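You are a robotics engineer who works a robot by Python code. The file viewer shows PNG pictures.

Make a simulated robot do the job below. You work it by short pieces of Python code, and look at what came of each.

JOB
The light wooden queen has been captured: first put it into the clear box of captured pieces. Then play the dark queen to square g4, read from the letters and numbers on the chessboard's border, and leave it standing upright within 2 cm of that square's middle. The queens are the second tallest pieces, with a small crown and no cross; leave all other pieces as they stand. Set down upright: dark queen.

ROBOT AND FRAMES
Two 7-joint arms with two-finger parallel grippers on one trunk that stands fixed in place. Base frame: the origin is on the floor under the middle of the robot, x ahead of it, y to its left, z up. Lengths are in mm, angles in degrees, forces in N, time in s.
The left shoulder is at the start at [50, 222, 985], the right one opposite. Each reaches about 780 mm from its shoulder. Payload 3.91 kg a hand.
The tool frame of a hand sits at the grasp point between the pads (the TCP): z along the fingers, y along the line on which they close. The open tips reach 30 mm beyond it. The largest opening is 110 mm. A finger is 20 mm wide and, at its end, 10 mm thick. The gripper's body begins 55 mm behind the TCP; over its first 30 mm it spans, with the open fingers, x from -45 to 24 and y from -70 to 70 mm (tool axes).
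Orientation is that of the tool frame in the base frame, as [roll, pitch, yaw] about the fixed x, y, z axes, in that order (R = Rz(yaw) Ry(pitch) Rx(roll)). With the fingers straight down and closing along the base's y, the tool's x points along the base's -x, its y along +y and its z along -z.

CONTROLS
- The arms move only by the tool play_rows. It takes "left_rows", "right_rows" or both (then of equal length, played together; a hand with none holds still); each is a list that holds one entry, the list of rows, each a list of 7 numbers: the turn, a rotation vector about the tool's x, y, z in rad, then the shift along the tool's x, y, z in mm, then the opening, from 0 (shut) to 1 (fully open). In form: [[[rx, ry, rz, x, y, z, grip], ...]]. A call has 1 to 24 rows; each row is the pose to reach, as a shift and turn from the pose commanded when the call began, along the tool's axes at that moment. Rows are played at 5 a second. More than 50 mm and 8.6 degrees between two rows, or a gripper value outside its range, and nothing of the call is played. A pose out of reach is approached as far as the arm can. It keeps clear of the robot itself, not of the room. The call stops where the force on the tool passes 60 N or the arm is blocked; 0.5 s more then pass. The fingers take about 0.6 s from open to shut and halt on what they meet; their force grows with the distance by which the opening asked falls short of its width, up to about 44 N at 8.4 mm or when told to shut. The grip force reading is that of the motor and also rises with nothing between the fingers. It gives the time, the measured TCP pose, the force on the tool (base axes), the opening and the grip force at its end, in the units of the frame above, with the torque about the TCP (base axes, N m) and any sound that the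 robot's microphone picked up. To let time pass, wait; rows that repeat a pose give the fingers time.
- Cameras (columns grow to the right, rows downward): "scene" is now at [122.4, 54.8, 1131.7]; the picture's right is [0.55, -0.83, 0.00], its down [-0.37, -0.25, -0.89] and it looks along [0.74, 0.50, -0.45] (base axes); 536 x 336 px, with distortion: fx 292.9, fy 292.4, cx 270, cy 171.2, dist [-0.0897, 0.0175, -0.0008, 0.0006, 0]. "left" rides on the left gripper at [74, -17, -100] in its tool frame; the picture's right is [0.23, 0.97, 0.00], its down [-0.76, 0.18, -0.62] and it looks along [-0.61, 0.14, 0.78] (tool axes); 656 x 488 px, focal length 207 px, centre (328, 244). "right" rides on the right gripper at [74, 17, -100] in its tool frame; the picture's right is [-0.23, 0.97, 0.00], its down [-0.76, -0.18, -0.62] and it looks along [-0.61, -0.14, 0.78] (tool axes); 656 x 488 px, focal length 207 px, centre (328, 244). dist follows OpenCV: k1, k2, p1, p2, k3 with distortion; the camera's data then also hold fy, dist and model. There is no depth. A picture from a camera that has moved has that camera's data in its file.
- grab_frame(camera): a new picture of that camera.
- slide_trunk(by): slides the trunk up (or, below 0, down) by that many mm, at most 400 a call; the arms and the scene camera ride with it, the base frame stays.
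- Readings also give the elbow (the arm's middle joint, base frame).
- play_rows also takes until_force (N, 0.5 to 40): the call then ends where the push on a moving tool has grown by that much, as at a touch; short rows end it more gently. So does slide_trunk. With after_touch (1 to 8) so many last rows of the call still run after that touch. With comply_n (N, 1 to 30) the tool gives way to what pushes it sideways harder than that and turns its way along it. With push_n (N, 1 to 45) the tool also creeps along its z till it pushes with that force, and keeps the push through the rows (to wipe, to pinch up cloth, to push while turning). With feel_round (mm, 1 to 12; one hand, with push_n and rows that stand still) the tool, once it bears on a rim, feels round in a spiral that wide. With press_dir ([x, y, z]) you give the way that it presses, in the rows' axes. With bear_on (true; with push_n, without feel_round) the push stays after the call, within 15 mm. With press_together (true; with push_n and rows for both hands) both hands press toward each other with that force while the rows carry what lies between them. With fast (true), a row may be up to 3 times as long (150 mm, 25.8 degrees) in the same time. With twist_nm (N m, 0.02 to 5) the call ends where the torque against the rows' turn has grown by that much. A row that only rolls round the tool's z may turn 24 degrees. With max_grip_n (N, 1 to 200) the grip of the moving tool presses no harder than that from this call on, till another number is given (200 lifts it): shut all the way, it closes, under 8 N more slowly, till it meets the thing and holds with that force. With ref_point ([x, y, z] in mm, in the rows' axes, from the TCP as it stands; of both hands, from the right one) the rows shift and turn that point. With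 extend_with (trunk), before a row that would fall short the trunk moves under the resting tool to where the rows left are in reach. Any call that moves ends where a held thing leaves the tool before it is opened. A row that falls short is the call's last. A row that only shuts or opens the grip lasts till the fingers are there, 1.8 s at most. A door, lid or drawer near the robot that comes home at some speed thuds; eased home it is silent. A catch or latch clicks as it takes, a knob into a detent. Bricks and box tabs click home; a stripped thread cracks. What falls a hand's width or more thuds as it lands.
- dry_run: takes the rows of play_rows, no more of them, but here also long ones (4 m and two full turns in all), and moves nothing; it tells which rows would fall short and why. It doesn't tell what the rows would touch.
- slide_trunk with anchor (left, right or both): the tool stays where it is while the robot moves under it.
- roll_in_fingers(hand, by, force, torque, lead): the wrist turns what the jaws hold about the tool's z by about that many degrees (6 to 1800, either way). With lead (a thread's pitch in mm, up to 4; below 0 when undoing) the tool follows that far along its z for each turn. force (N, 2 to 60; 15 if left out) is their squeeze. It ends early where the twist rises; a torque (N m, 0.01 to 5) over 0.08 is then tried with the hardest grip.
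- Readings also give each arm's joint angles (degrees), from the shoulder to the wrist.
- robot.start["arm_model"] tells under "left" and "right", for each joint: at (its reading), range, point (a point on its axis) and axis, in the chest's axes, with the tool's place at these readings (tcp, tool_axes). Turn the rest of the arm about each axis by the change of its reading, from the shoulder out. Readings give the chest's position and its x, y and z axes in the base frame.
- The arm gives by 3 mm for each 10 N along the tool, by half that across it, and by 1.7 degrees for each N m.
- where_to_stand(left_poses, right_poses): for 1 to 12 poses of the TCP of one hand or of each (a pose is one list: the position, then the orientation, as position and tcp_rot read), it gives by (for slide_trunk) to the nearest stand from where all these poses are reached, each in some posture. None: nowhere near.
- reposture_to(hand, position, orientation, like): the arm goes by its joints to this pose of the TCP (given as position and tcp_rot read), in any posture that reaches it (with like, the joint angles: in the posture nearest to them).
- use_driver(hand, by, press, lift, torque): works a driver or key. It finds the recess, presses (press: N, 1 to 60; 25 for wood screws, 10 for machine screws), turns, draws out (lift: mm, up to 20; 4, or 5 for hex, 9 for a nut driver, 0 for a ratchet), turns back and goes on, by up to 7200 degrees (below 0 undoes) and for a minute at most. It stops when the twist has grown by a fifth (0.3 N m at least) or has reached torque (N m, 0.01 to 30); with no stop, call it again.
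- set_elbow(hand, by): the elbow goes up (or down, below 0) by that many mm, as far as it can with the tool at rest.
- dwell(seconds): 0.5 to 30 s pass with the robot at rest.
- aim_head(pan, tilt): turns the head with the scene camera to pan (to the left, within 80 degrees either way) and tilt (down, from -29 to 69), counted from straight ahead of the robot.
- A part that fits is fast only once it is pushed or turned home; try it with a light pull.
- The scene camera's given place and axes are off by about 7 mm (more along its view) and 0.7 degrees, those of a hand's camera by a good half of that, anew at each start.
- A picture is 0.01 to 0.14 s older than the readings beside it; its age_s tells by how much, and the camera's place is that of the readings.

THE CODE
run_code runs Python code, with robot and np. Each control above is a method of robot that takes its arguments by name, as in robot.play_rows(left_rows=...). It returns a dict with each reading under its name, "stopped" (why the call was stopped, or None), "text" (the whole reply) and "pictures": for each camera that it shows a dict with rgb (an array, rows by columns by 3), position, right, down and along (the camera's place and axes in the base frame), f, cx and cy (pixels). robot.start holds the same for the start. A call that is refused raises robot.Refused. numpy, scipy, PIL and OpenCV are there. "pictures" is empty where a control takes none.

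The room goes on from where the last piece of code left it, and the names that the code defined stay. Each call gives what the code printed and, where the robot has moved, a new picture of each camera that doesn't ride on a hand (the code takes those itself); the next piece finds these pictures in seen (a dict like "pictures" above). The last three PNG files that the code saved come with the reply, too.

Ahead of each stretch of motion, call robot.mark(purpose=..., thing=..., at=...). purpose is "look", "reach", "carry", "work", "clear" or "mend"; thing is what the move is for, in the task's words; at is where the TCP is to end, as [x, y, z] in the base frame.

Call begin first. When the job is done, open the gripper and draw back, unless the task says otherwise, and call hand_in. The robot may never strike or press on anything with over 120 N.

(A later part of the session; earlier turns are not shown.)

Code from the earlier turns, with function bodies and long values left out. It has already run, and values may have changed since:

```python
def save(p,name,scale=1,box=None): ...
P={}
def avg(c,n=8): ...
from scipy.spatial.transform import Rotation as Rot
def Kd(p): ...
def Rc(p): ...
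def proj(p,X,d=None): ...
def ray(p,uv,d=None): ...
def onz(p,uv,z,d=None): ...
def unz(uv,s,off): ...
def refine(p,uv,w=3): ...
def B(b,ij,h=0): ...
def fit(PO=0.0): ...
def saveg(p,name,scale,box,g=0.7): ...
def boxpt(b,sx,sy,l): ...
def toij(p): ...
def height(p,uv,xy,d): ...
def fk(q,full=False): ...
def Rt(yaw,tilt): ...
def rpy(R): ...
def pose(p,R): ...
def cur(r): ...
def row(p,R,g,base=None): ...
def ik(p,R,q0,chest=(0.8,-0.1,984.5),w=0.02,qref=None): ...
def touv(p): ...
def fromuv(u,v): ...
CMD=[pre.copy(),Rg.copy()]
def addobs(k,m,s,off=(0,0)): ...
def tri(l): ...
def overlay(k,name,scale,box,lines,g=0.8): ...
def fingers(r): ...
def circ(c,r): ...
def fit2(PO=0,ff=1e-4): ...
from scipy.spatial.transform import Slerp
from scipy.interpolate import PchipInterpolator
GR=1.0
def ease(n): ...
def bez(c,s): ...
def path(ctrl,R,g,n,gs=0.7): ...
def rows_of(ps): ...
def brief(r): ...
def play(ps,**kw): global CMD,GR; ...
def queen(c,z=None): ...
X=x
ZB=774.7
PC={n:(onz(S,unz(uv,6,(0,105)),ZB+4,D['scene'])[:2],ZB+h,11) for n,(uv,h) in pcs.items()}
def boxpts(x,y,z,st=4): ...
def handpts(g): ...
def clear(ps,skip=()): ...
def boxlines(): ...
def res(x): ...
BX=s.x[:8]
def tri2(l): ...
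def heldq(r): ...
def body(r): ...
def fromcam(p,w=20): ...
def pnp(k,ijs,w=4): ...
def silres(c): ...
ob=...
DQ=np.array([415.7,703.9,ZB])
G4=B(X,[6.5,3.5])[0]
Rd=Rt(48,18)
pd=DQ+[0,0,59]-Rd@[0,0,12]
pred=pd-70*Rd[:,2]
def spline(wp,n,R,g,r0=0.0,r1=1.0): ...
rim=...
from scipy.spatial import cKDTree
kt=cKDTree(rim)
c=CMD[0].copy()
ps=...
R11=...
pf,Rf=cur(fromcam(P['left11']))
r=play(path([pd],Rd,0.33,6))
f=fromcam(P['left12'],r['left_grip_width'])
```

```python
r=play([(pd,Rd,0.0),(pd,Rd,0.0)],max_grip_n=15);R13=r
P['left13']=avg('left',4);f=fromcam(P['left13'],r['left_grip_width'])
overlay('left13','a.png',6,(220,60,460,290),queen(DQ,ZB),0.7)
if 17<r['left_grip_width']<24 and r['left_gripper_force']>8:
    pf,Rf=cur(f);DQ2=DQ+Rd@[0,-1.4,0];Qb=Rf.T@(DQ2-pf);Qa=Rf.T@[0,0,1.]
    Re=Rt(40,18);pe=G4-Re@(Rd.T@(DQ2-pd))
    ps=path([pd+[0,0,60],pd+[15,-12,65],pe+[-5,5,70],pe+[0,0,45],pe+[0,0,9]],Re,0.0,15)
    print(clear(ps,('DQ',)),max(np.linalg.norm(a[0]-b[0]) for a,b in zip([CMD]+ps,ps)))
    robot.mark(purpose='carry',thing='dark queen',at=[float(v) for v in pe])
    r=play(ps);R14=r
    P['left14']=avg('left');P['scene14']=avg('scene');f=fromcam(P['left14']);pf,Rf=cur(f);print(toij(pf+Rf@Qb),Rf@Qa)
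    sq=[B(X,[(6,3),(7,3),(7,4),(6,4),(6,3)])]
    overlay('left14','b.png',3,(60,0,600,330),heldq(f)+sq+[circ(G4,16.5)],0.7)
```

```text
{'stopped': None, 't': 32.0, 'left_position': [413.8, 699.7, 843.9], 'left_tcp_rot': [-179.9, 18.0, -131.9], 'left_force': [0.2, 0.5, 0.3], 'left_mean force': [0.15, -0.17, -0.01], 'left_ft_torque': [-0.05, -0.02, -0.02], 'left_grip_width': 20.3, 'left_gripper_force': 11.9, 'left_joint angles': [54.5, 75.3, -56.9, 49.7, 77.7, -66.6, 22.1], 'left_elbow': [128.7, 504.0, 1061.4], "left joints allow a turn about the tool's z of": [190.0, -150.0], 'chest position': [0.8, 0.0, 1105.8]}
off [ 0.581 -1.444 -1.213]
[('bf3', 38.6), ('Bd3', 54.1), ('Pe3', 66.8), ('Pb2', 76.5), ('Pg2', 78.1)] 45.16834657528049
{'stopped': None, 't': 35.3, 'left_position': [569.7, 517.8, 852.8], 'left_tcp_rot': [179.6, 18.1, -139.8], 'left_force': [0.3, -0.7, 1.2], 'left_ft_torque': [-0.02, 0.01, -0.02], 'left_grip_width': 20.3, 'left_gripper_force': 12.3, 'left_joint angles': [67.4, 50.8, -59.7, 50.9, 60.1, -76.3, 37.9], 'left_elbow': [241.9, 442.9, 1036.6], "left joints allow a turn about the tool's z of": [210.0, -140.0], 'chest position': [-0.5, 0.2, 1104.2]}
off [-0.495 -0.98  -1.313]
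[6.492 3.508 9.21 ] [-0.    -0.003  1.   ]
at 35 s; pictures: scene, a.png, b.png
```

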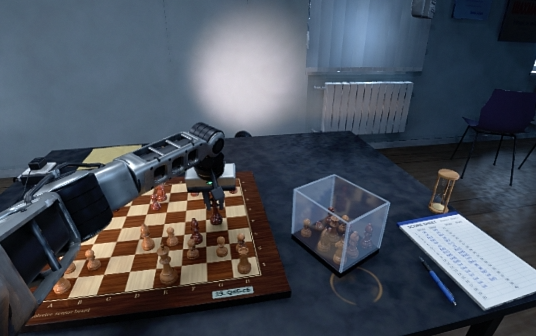

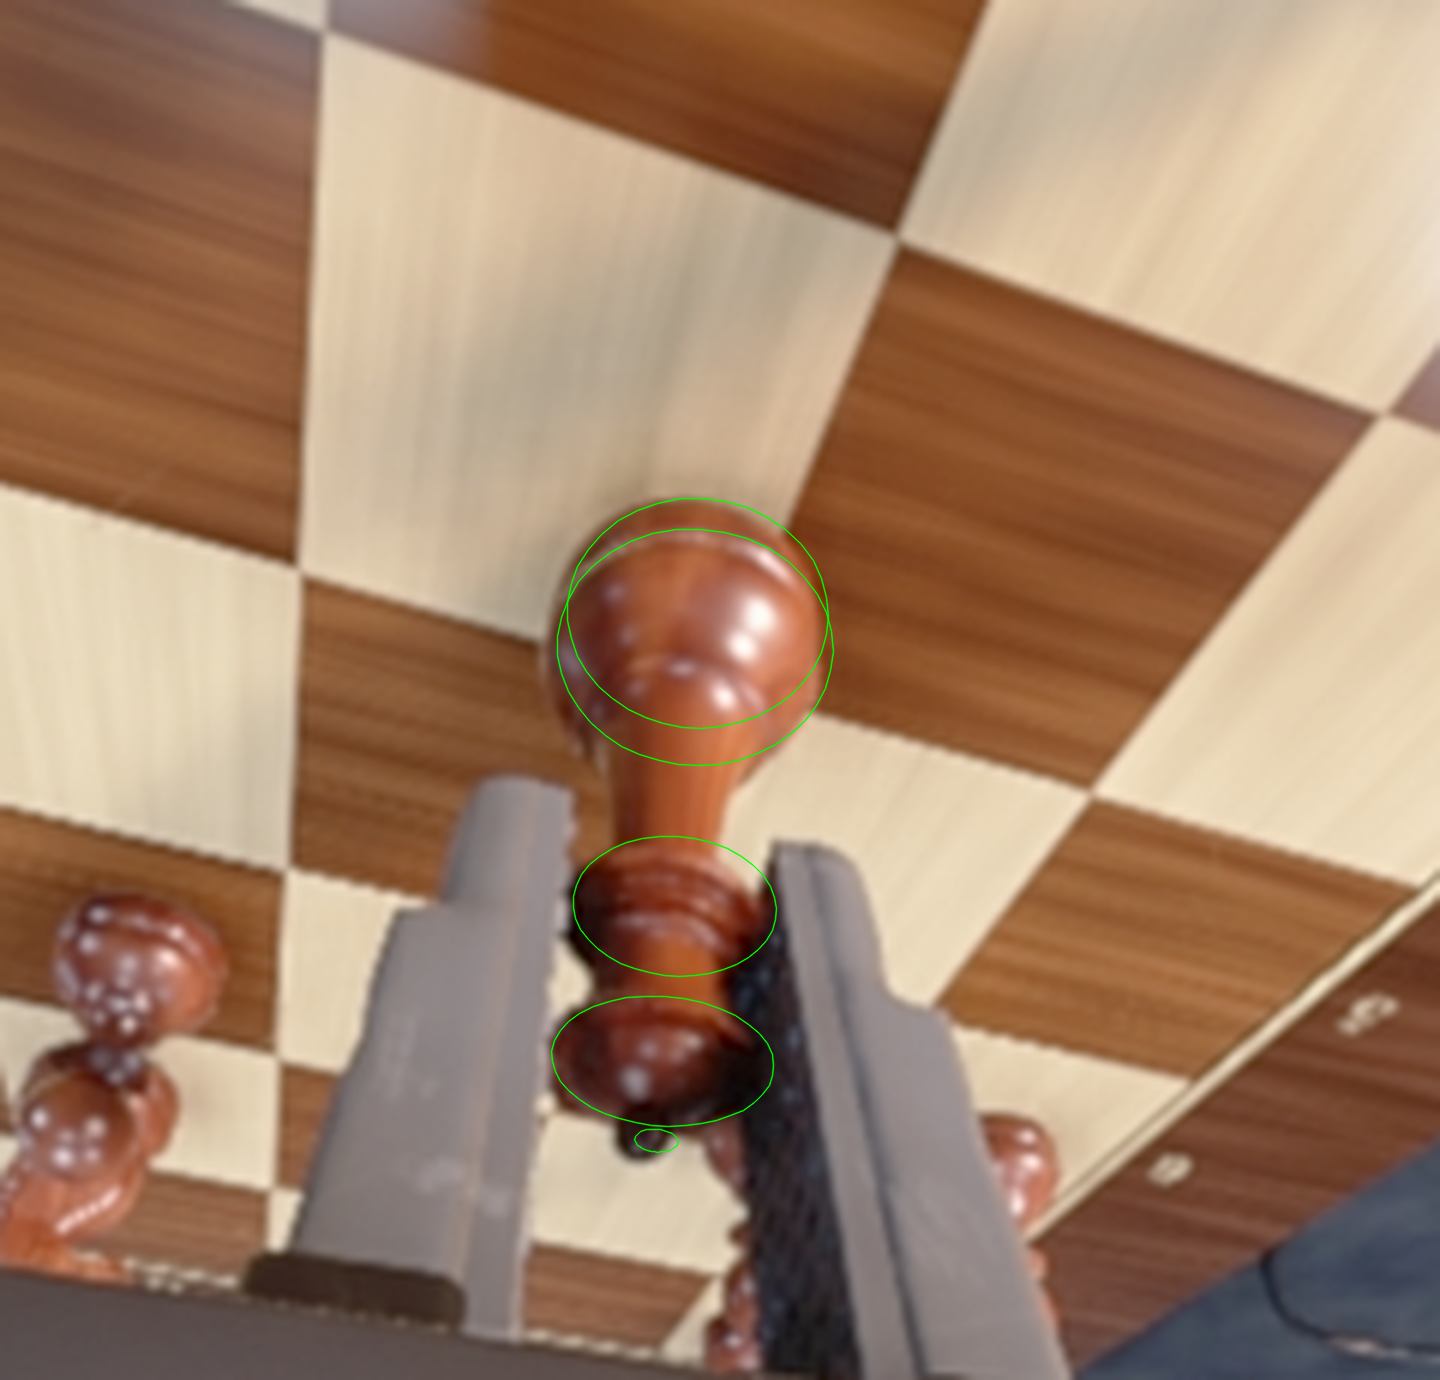

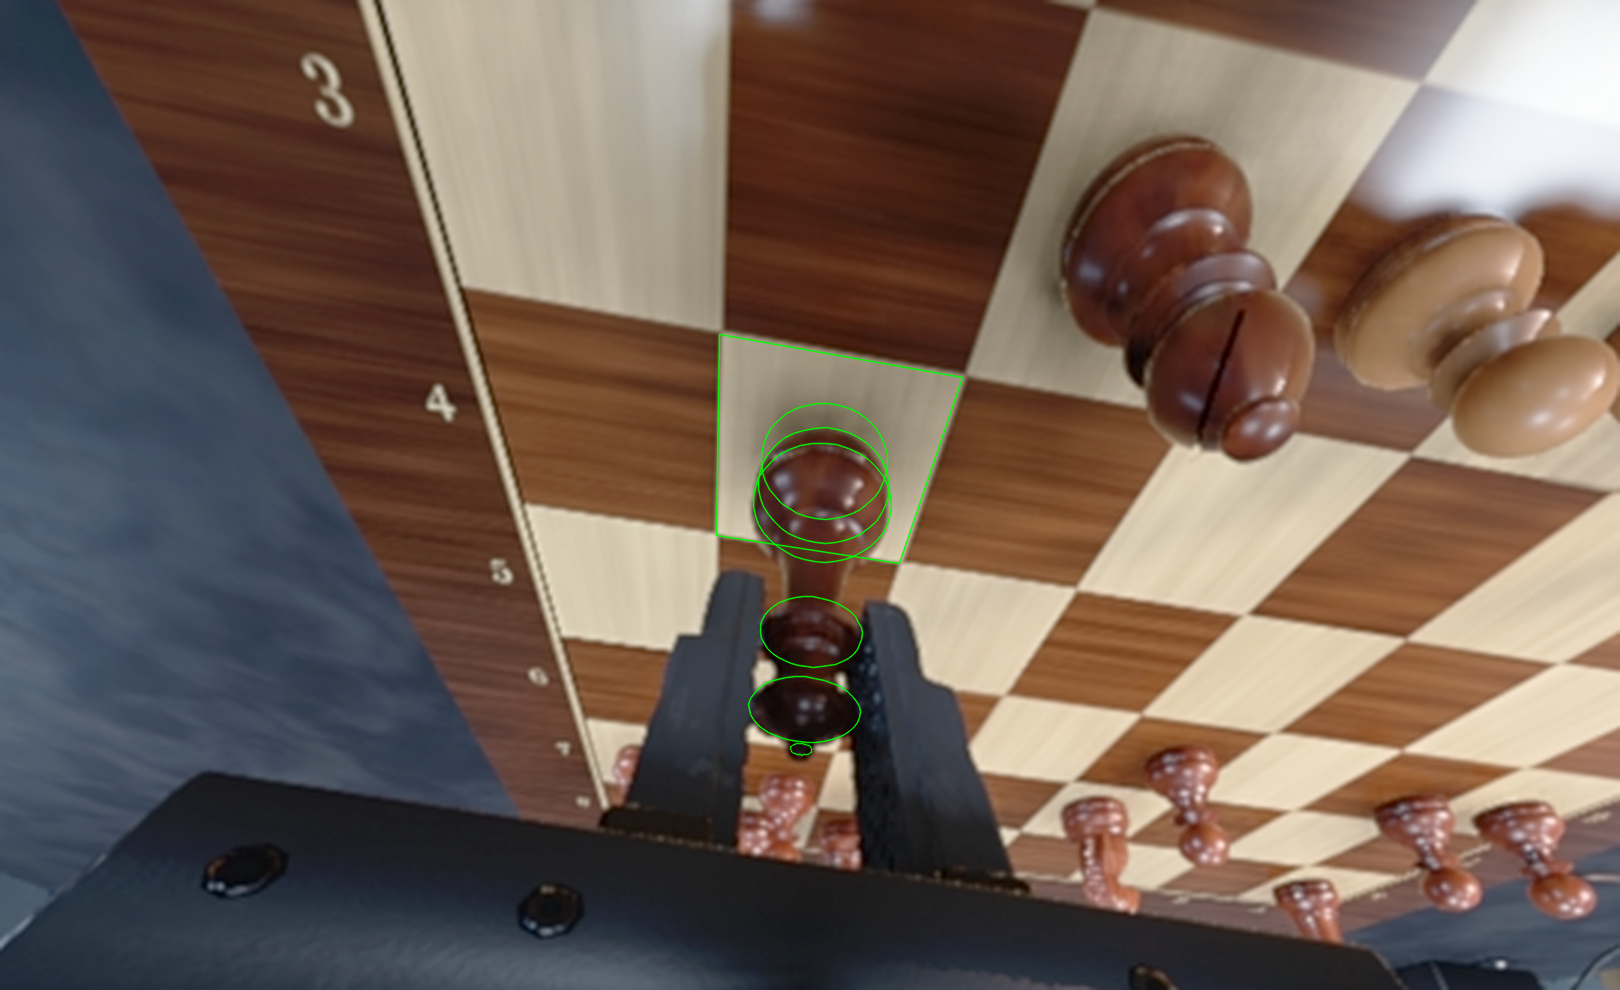

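```python
ps=[(pe+[0,0,h],Re,0.0) for h in (6,3.5,2,0.8,-0.4,-1.6,-2.8,-4)]
r=play(ps,until_force=2.5)
if r['stopped'] and r['left_position'][2]<R13['left_position'][2]+2.5:
    robot.mark(purpose='clear',thing='dark queen',at=[float(v) for v in CMD[0]-130*Re[:,2]])
    r=play([(CMD[0].copy(),CMD[1].copy(),0.42)])
P['left15']=avg('left',4)
overlay('left15','b.png',3,(60,0,600,330),sq+queen(G4,ZB),0.7)
```

```text
{'stopped': "stopped in row 7 (left hand): the force on the tool changed by as much as was asked; the commanded pose now lies on the row's line, as far along as the tool got", 't': 37.2, 'left_position': [570.2, 518.4, 844.0], 'left_tcp_rot': [179.6, 18.1, -139.8], 'left_force': [-0.1, 0.7, 0.6], 'left_ft_torque': [-0.01, 0.01, 0.02], 'left_grip_width': 20.3, 'left_gripper_force': 12.4, 'left_joint angles': [66.5, 50.3, -59.7, 50.2, 60.0, -75.1, 37.8], 'left_elbow': [239.0, 439.8, 1034.2], "left joints allow a turn about the tool's z of": [210.0, -140.0], 'chest position': [-0.5, 0.2, 1104.2]}
off [ 0.005 -0.38   2.887]
t: 37.2
left_position: [570.2, 518.4, 844.0]
left_tcp_rot: [179.6, 18.1, -139.8]
left_force: [-0.1, 0.7, 0.6]
left_ft_torque: [-0.01, 0.01, 0.02]
left_grip_width: 20.3
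left_gripper_force: 12.4
left_joint angles: [66.5, 50.3, -59.7, 50.2, 60.0, -75.1, 37.8]
left_elbow: [239.0, 439.8, 1034.2]
right_position: [341.0, 27.5, 1281.4]
right_tcp_rot: [179.9, 0.0, -179.9]
right_force: [0.5, 1.4, -0.2]
right_ft_torque: [0.02, 0.0, 0.02]
right_grip_width: 110.0
right_gripper_force: 0.0
right_joint angles: [140.7, 0.7, -88.4, 58.9, -44.3, 115.0, -110.4]
right_elbow: [235.1, -205.2, 1340.7]
left joints allow a turn about the tool's z of: [210.0, -140.0]
trunk travel left (down, up): [-348.0, 135.0]
chest position: [-0.5, 0.2, 1104.2]
chest axes: [[1.0, 0.0, 0.0], [0.0, 1.0, 0.0], [0.0, 0.0, 1.0]]
head pan, tilt: [33.6, 26.6]
stopped in row 7 (left hand): the force on the tool changed by as much as was asked; the commanded pose now lies on the row's line, as far along as the tool got
{'stopped': None, 't': 37.8, 'left_position': [570.2, 518.3, 844.0], 'left_tcp_rot': [179.7, 18.1, -140.3], 'left_force': [0.0, 0.4, 0.1], 'left_mean force': [0.0, -0.08, 0.03], 'left_ft_torque': [0.01, 0.0, -0.01], 'left_grip_width': 46.3, 'left_gripper_force': 0.0, 'left_joint angles': [66.4, 50.4, -59.6, 50.3, 60.1, -75.0, 37.3], 'left_elbow': [242.9, 440.9, 1032.9], "left joints allow a turn about the tool's z of": [210.0, -140.0], 'chest position': [-0.5, 0.2, 1104.2]}
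off [ 0.  -0.1  0. ]
at 38 s; pictures: scene, b.png
```

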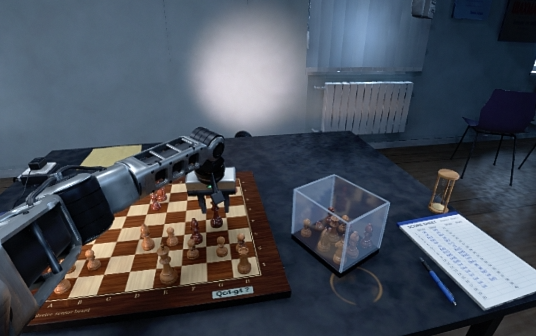

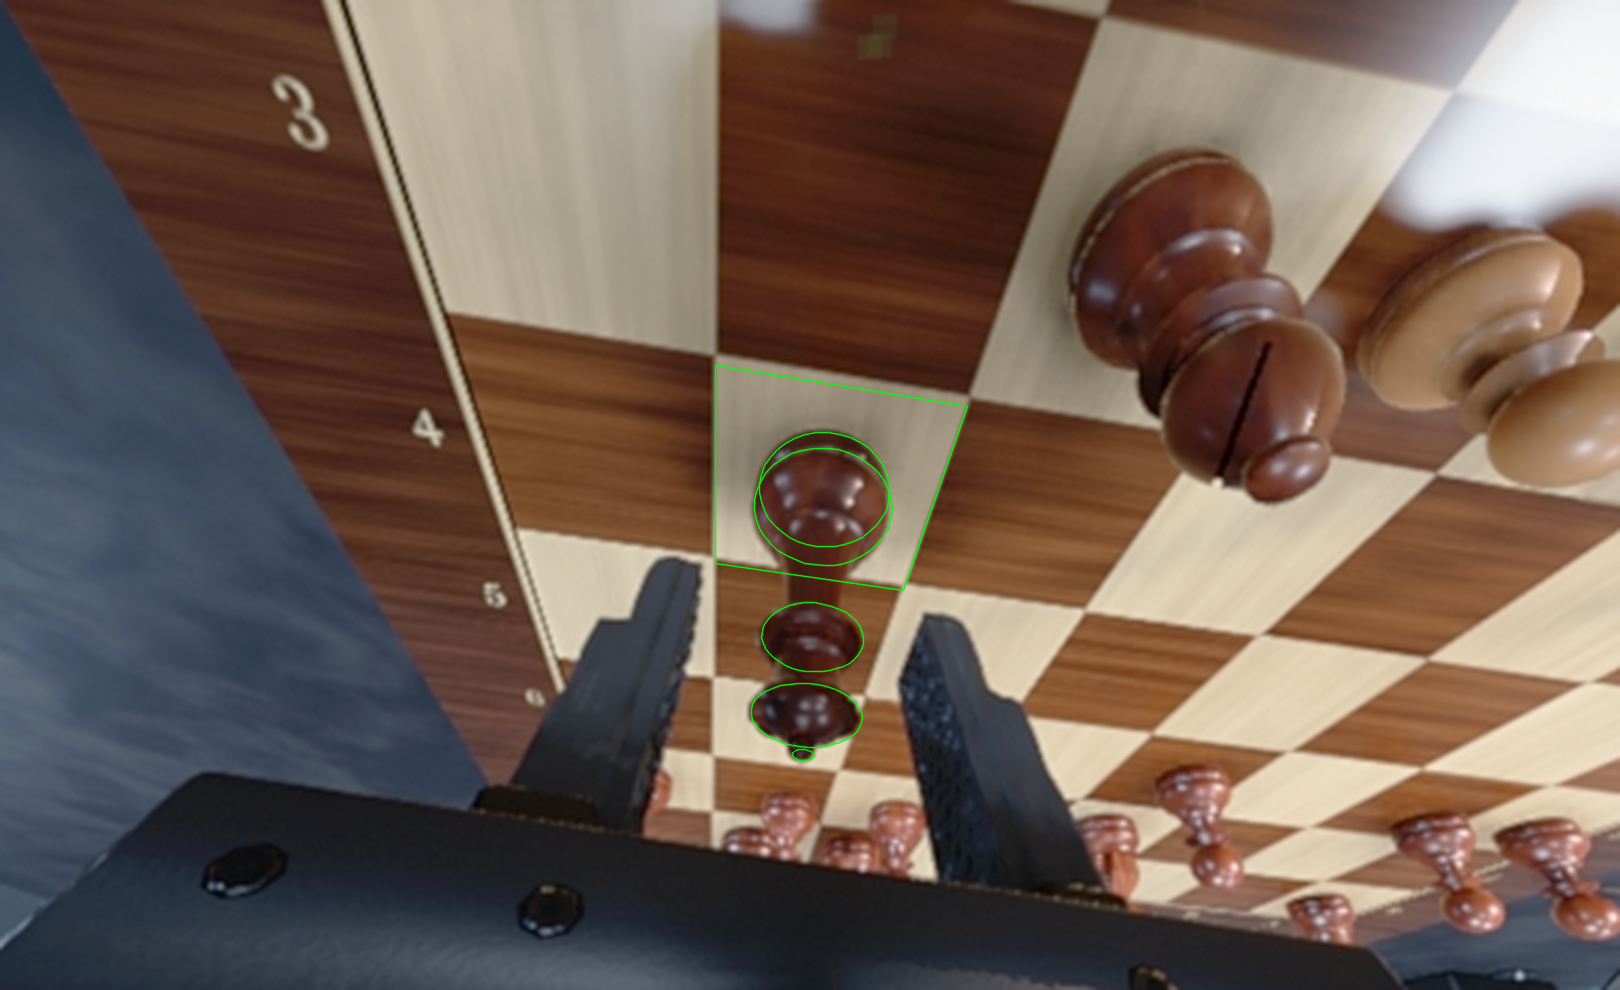

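```python
c=CMD[0].copy();end=c+[-75,-55,185]
robot.mark(purpose='clear',thing='dark queen',at=[float(v) for v in end])
ps=path([c-90*Re[:,2],end],CMD[1],1.0,9,gs=1.0);print(clear(ps))
r=play(ps)
P['left16']=avg('left');P['scene16']=avg('scene',12)
overlay('left16','a.png',3,(60,0,600,330),sq+queen(G4,ZB)[:1],0.8)
im=np.vstack([P['scene6']['rgb'][140:320,:420],P['scene16']['rgb'][140:320,:420]])
saveg({'rgb':im},'b.png',4,None,0.75)
```

```text
[('bf3', 28.4), ('Pe3', 66.5), ('Pg2', 69.3), ('Ph2', 72.2), ('Pf2', 78.2)]
{'stopped': None, 't': 40.1, 'left_position': [495.0, 464.5, 1028.6], 'left_tcp_rot': [179.9, 18.1, -139.8], 'left_force': [0.1, 0.6, 0.4], 'left_ft_torque': [0.0, 0.03, -0.01], 'left_grip_width': 107.4, 'left_gripper_force': 0.1, 'left_joint angles': [79.1, 64.2, -54.1, 84.3, 66.5, -104.7, 51.7], 'left_elbow': [195.2, 484.8, 1088.1], "left joints allow a turn about the tool's z of": [220.0, -120.0], 'chest position': [-0.4, 1.0, 1103.2]}
off [-0.2  1.1 -0.4]
at 40 s; pictures: scene, a.png, b.png
```

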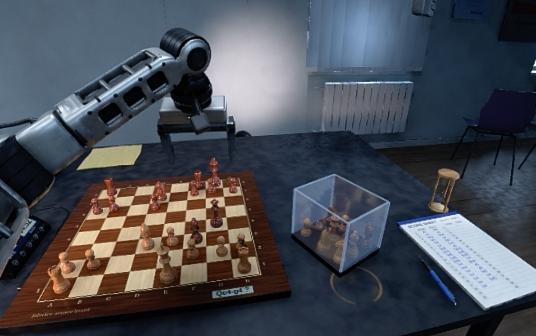

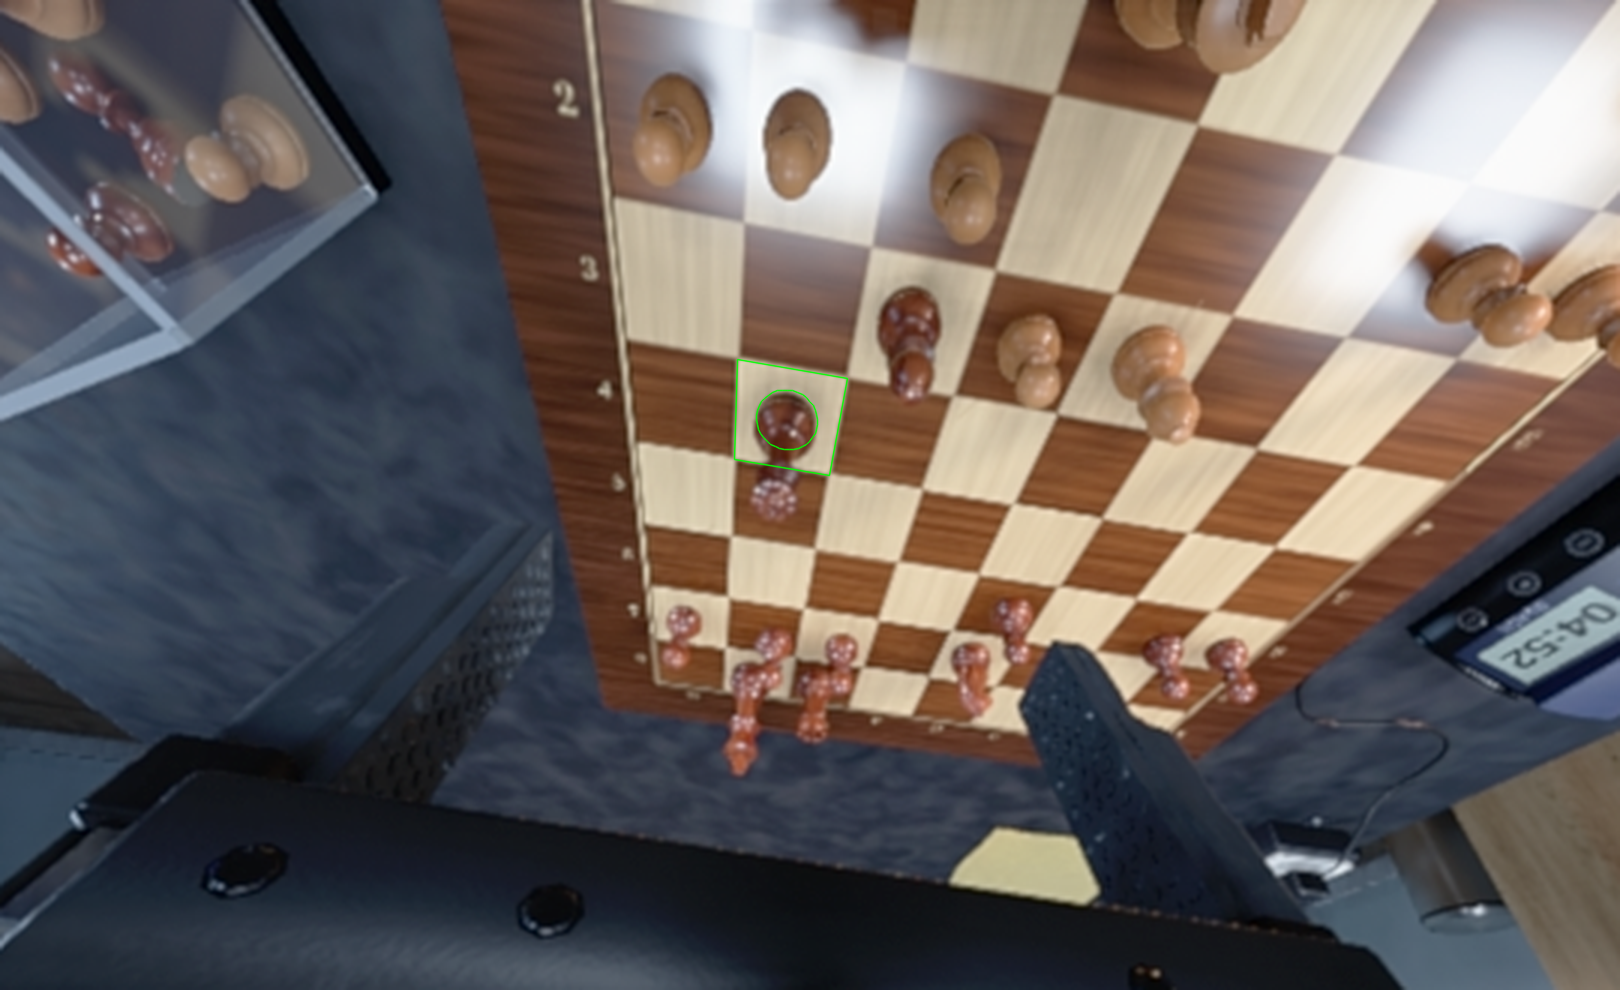

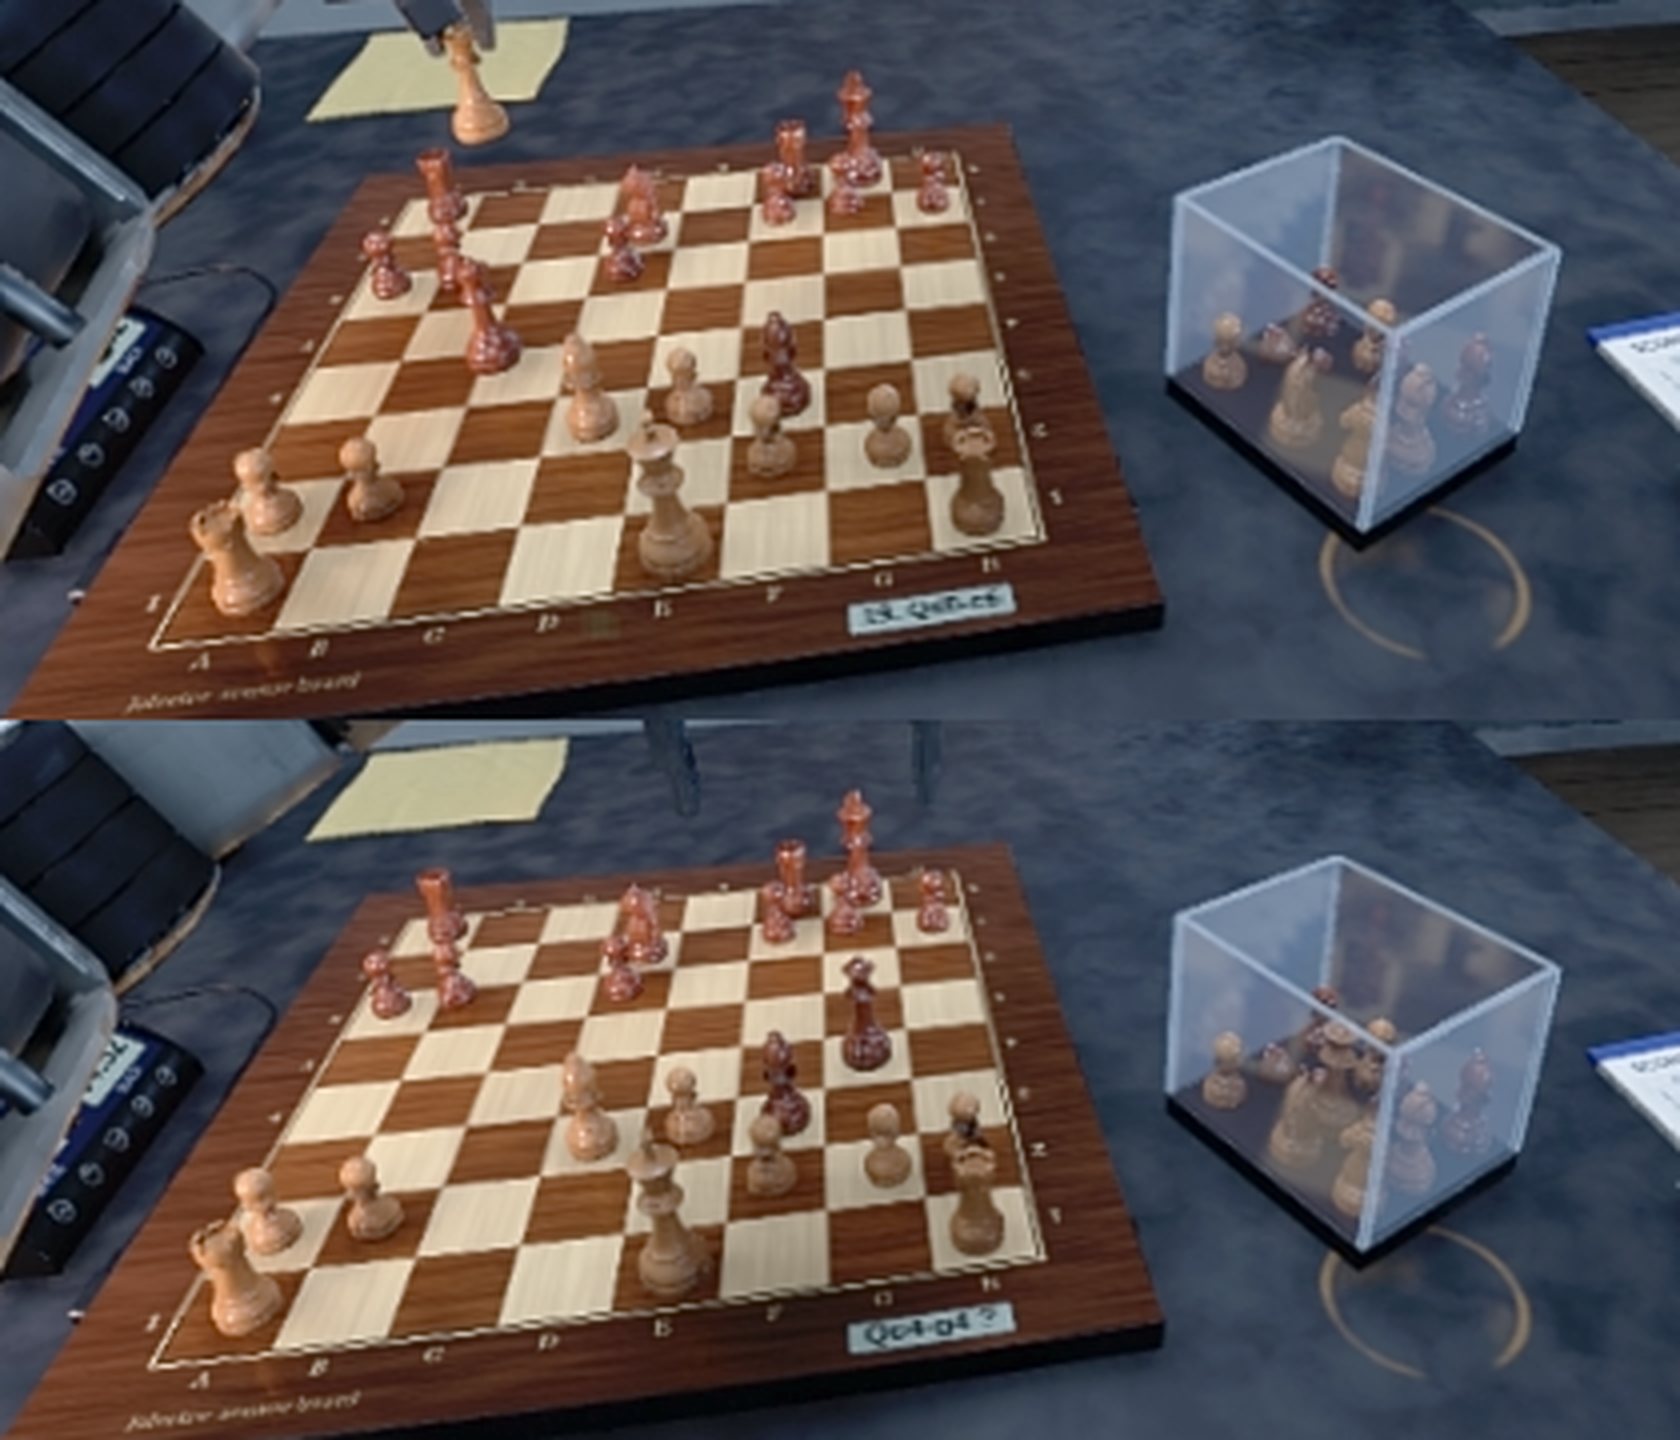

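```python
r=robot.dwell(seconds=3);brief(r)
P['left17']=avg('left',4)
overlay('left17','a.png',3,(60,0,600,330),sq+queen(G4,ZB)[:1],0.8)
```

```text
{'stopped': None, 't': 43.1, 'left_position': [495.3, 464.3, 1028.4], 'left_tcp_rot': [-180.0, 18.0, -139.8], 'left_force': [-0.9, 0.3, -0.7], 'left_mean force': [0.11, 0.02, 0.0], 'left_ft_torque': [0.01, -0.02, 0.03], 'left_grip_width': 107.4, 'left_gripper_force': 0.2, 'left_joint angles': [79.1, 64.1, -54.2, 84.3, 66.5, -104.7, 51.7], 'left_elbow': [195.2, 484.8, 1088.1], 'chest position': [-0.4, 1.0, 1103.2]}
at 43 s; pictures: scene, a.png
```

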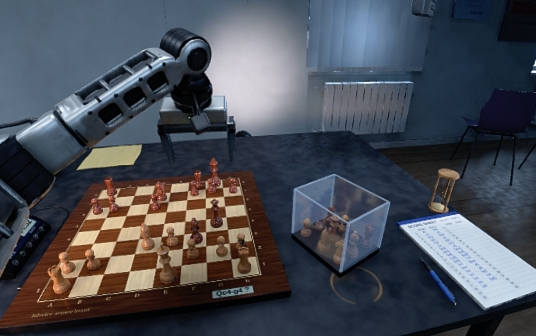

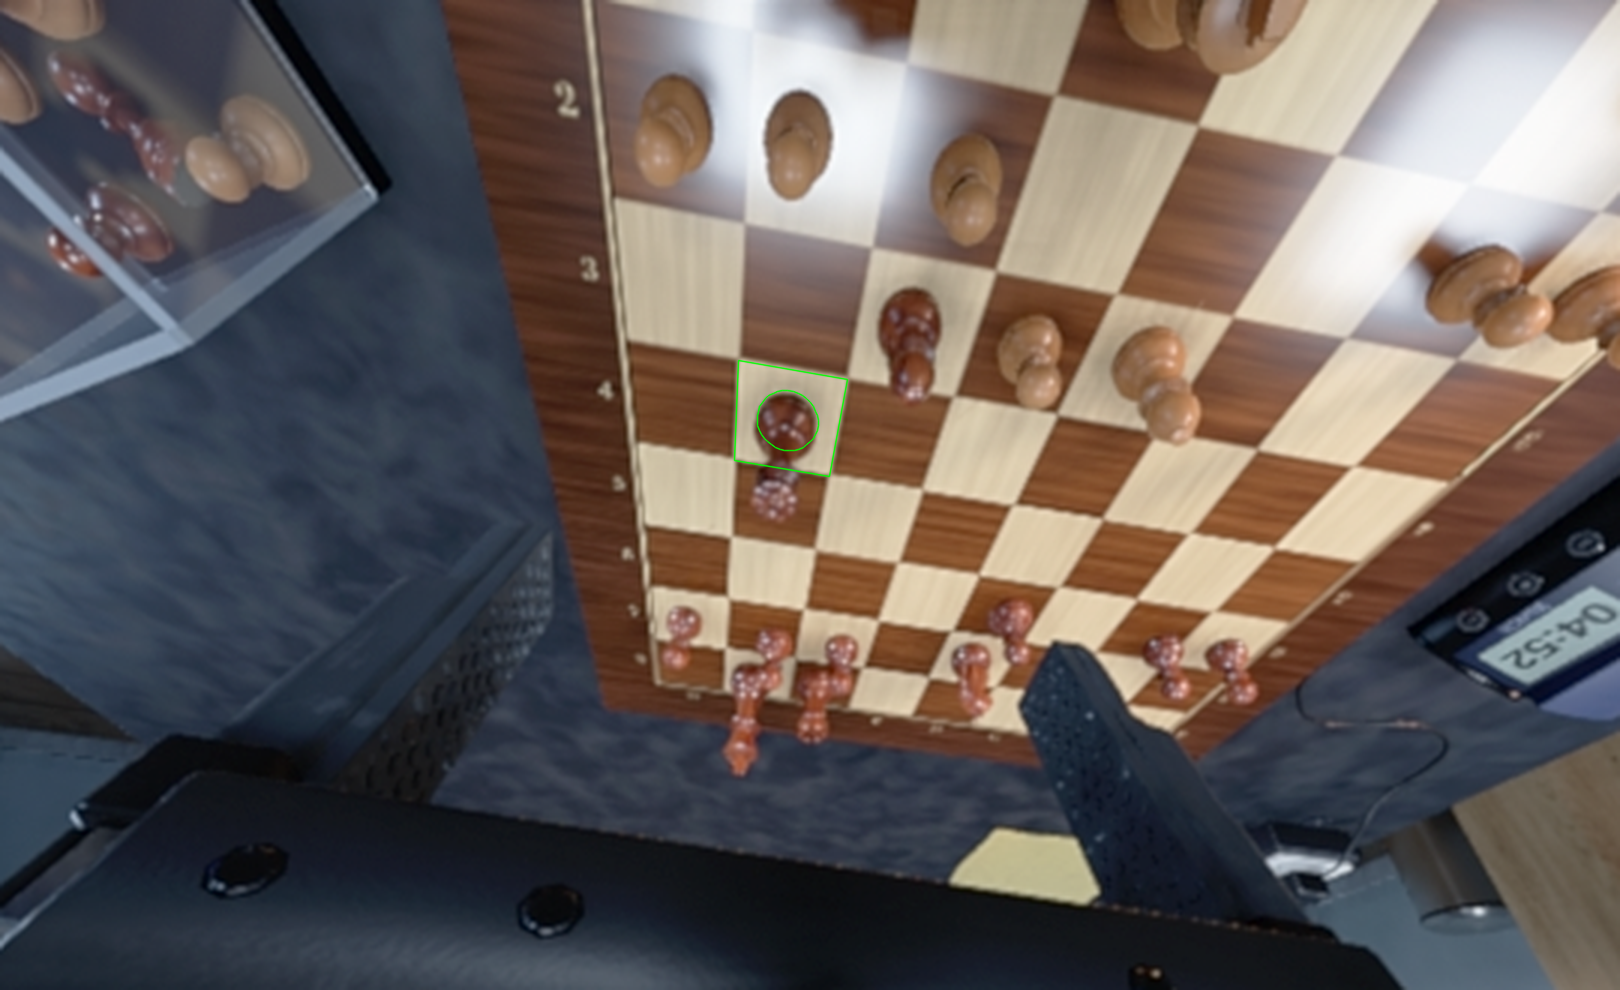

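Request:
hand_in()

```text
Handed in.
```

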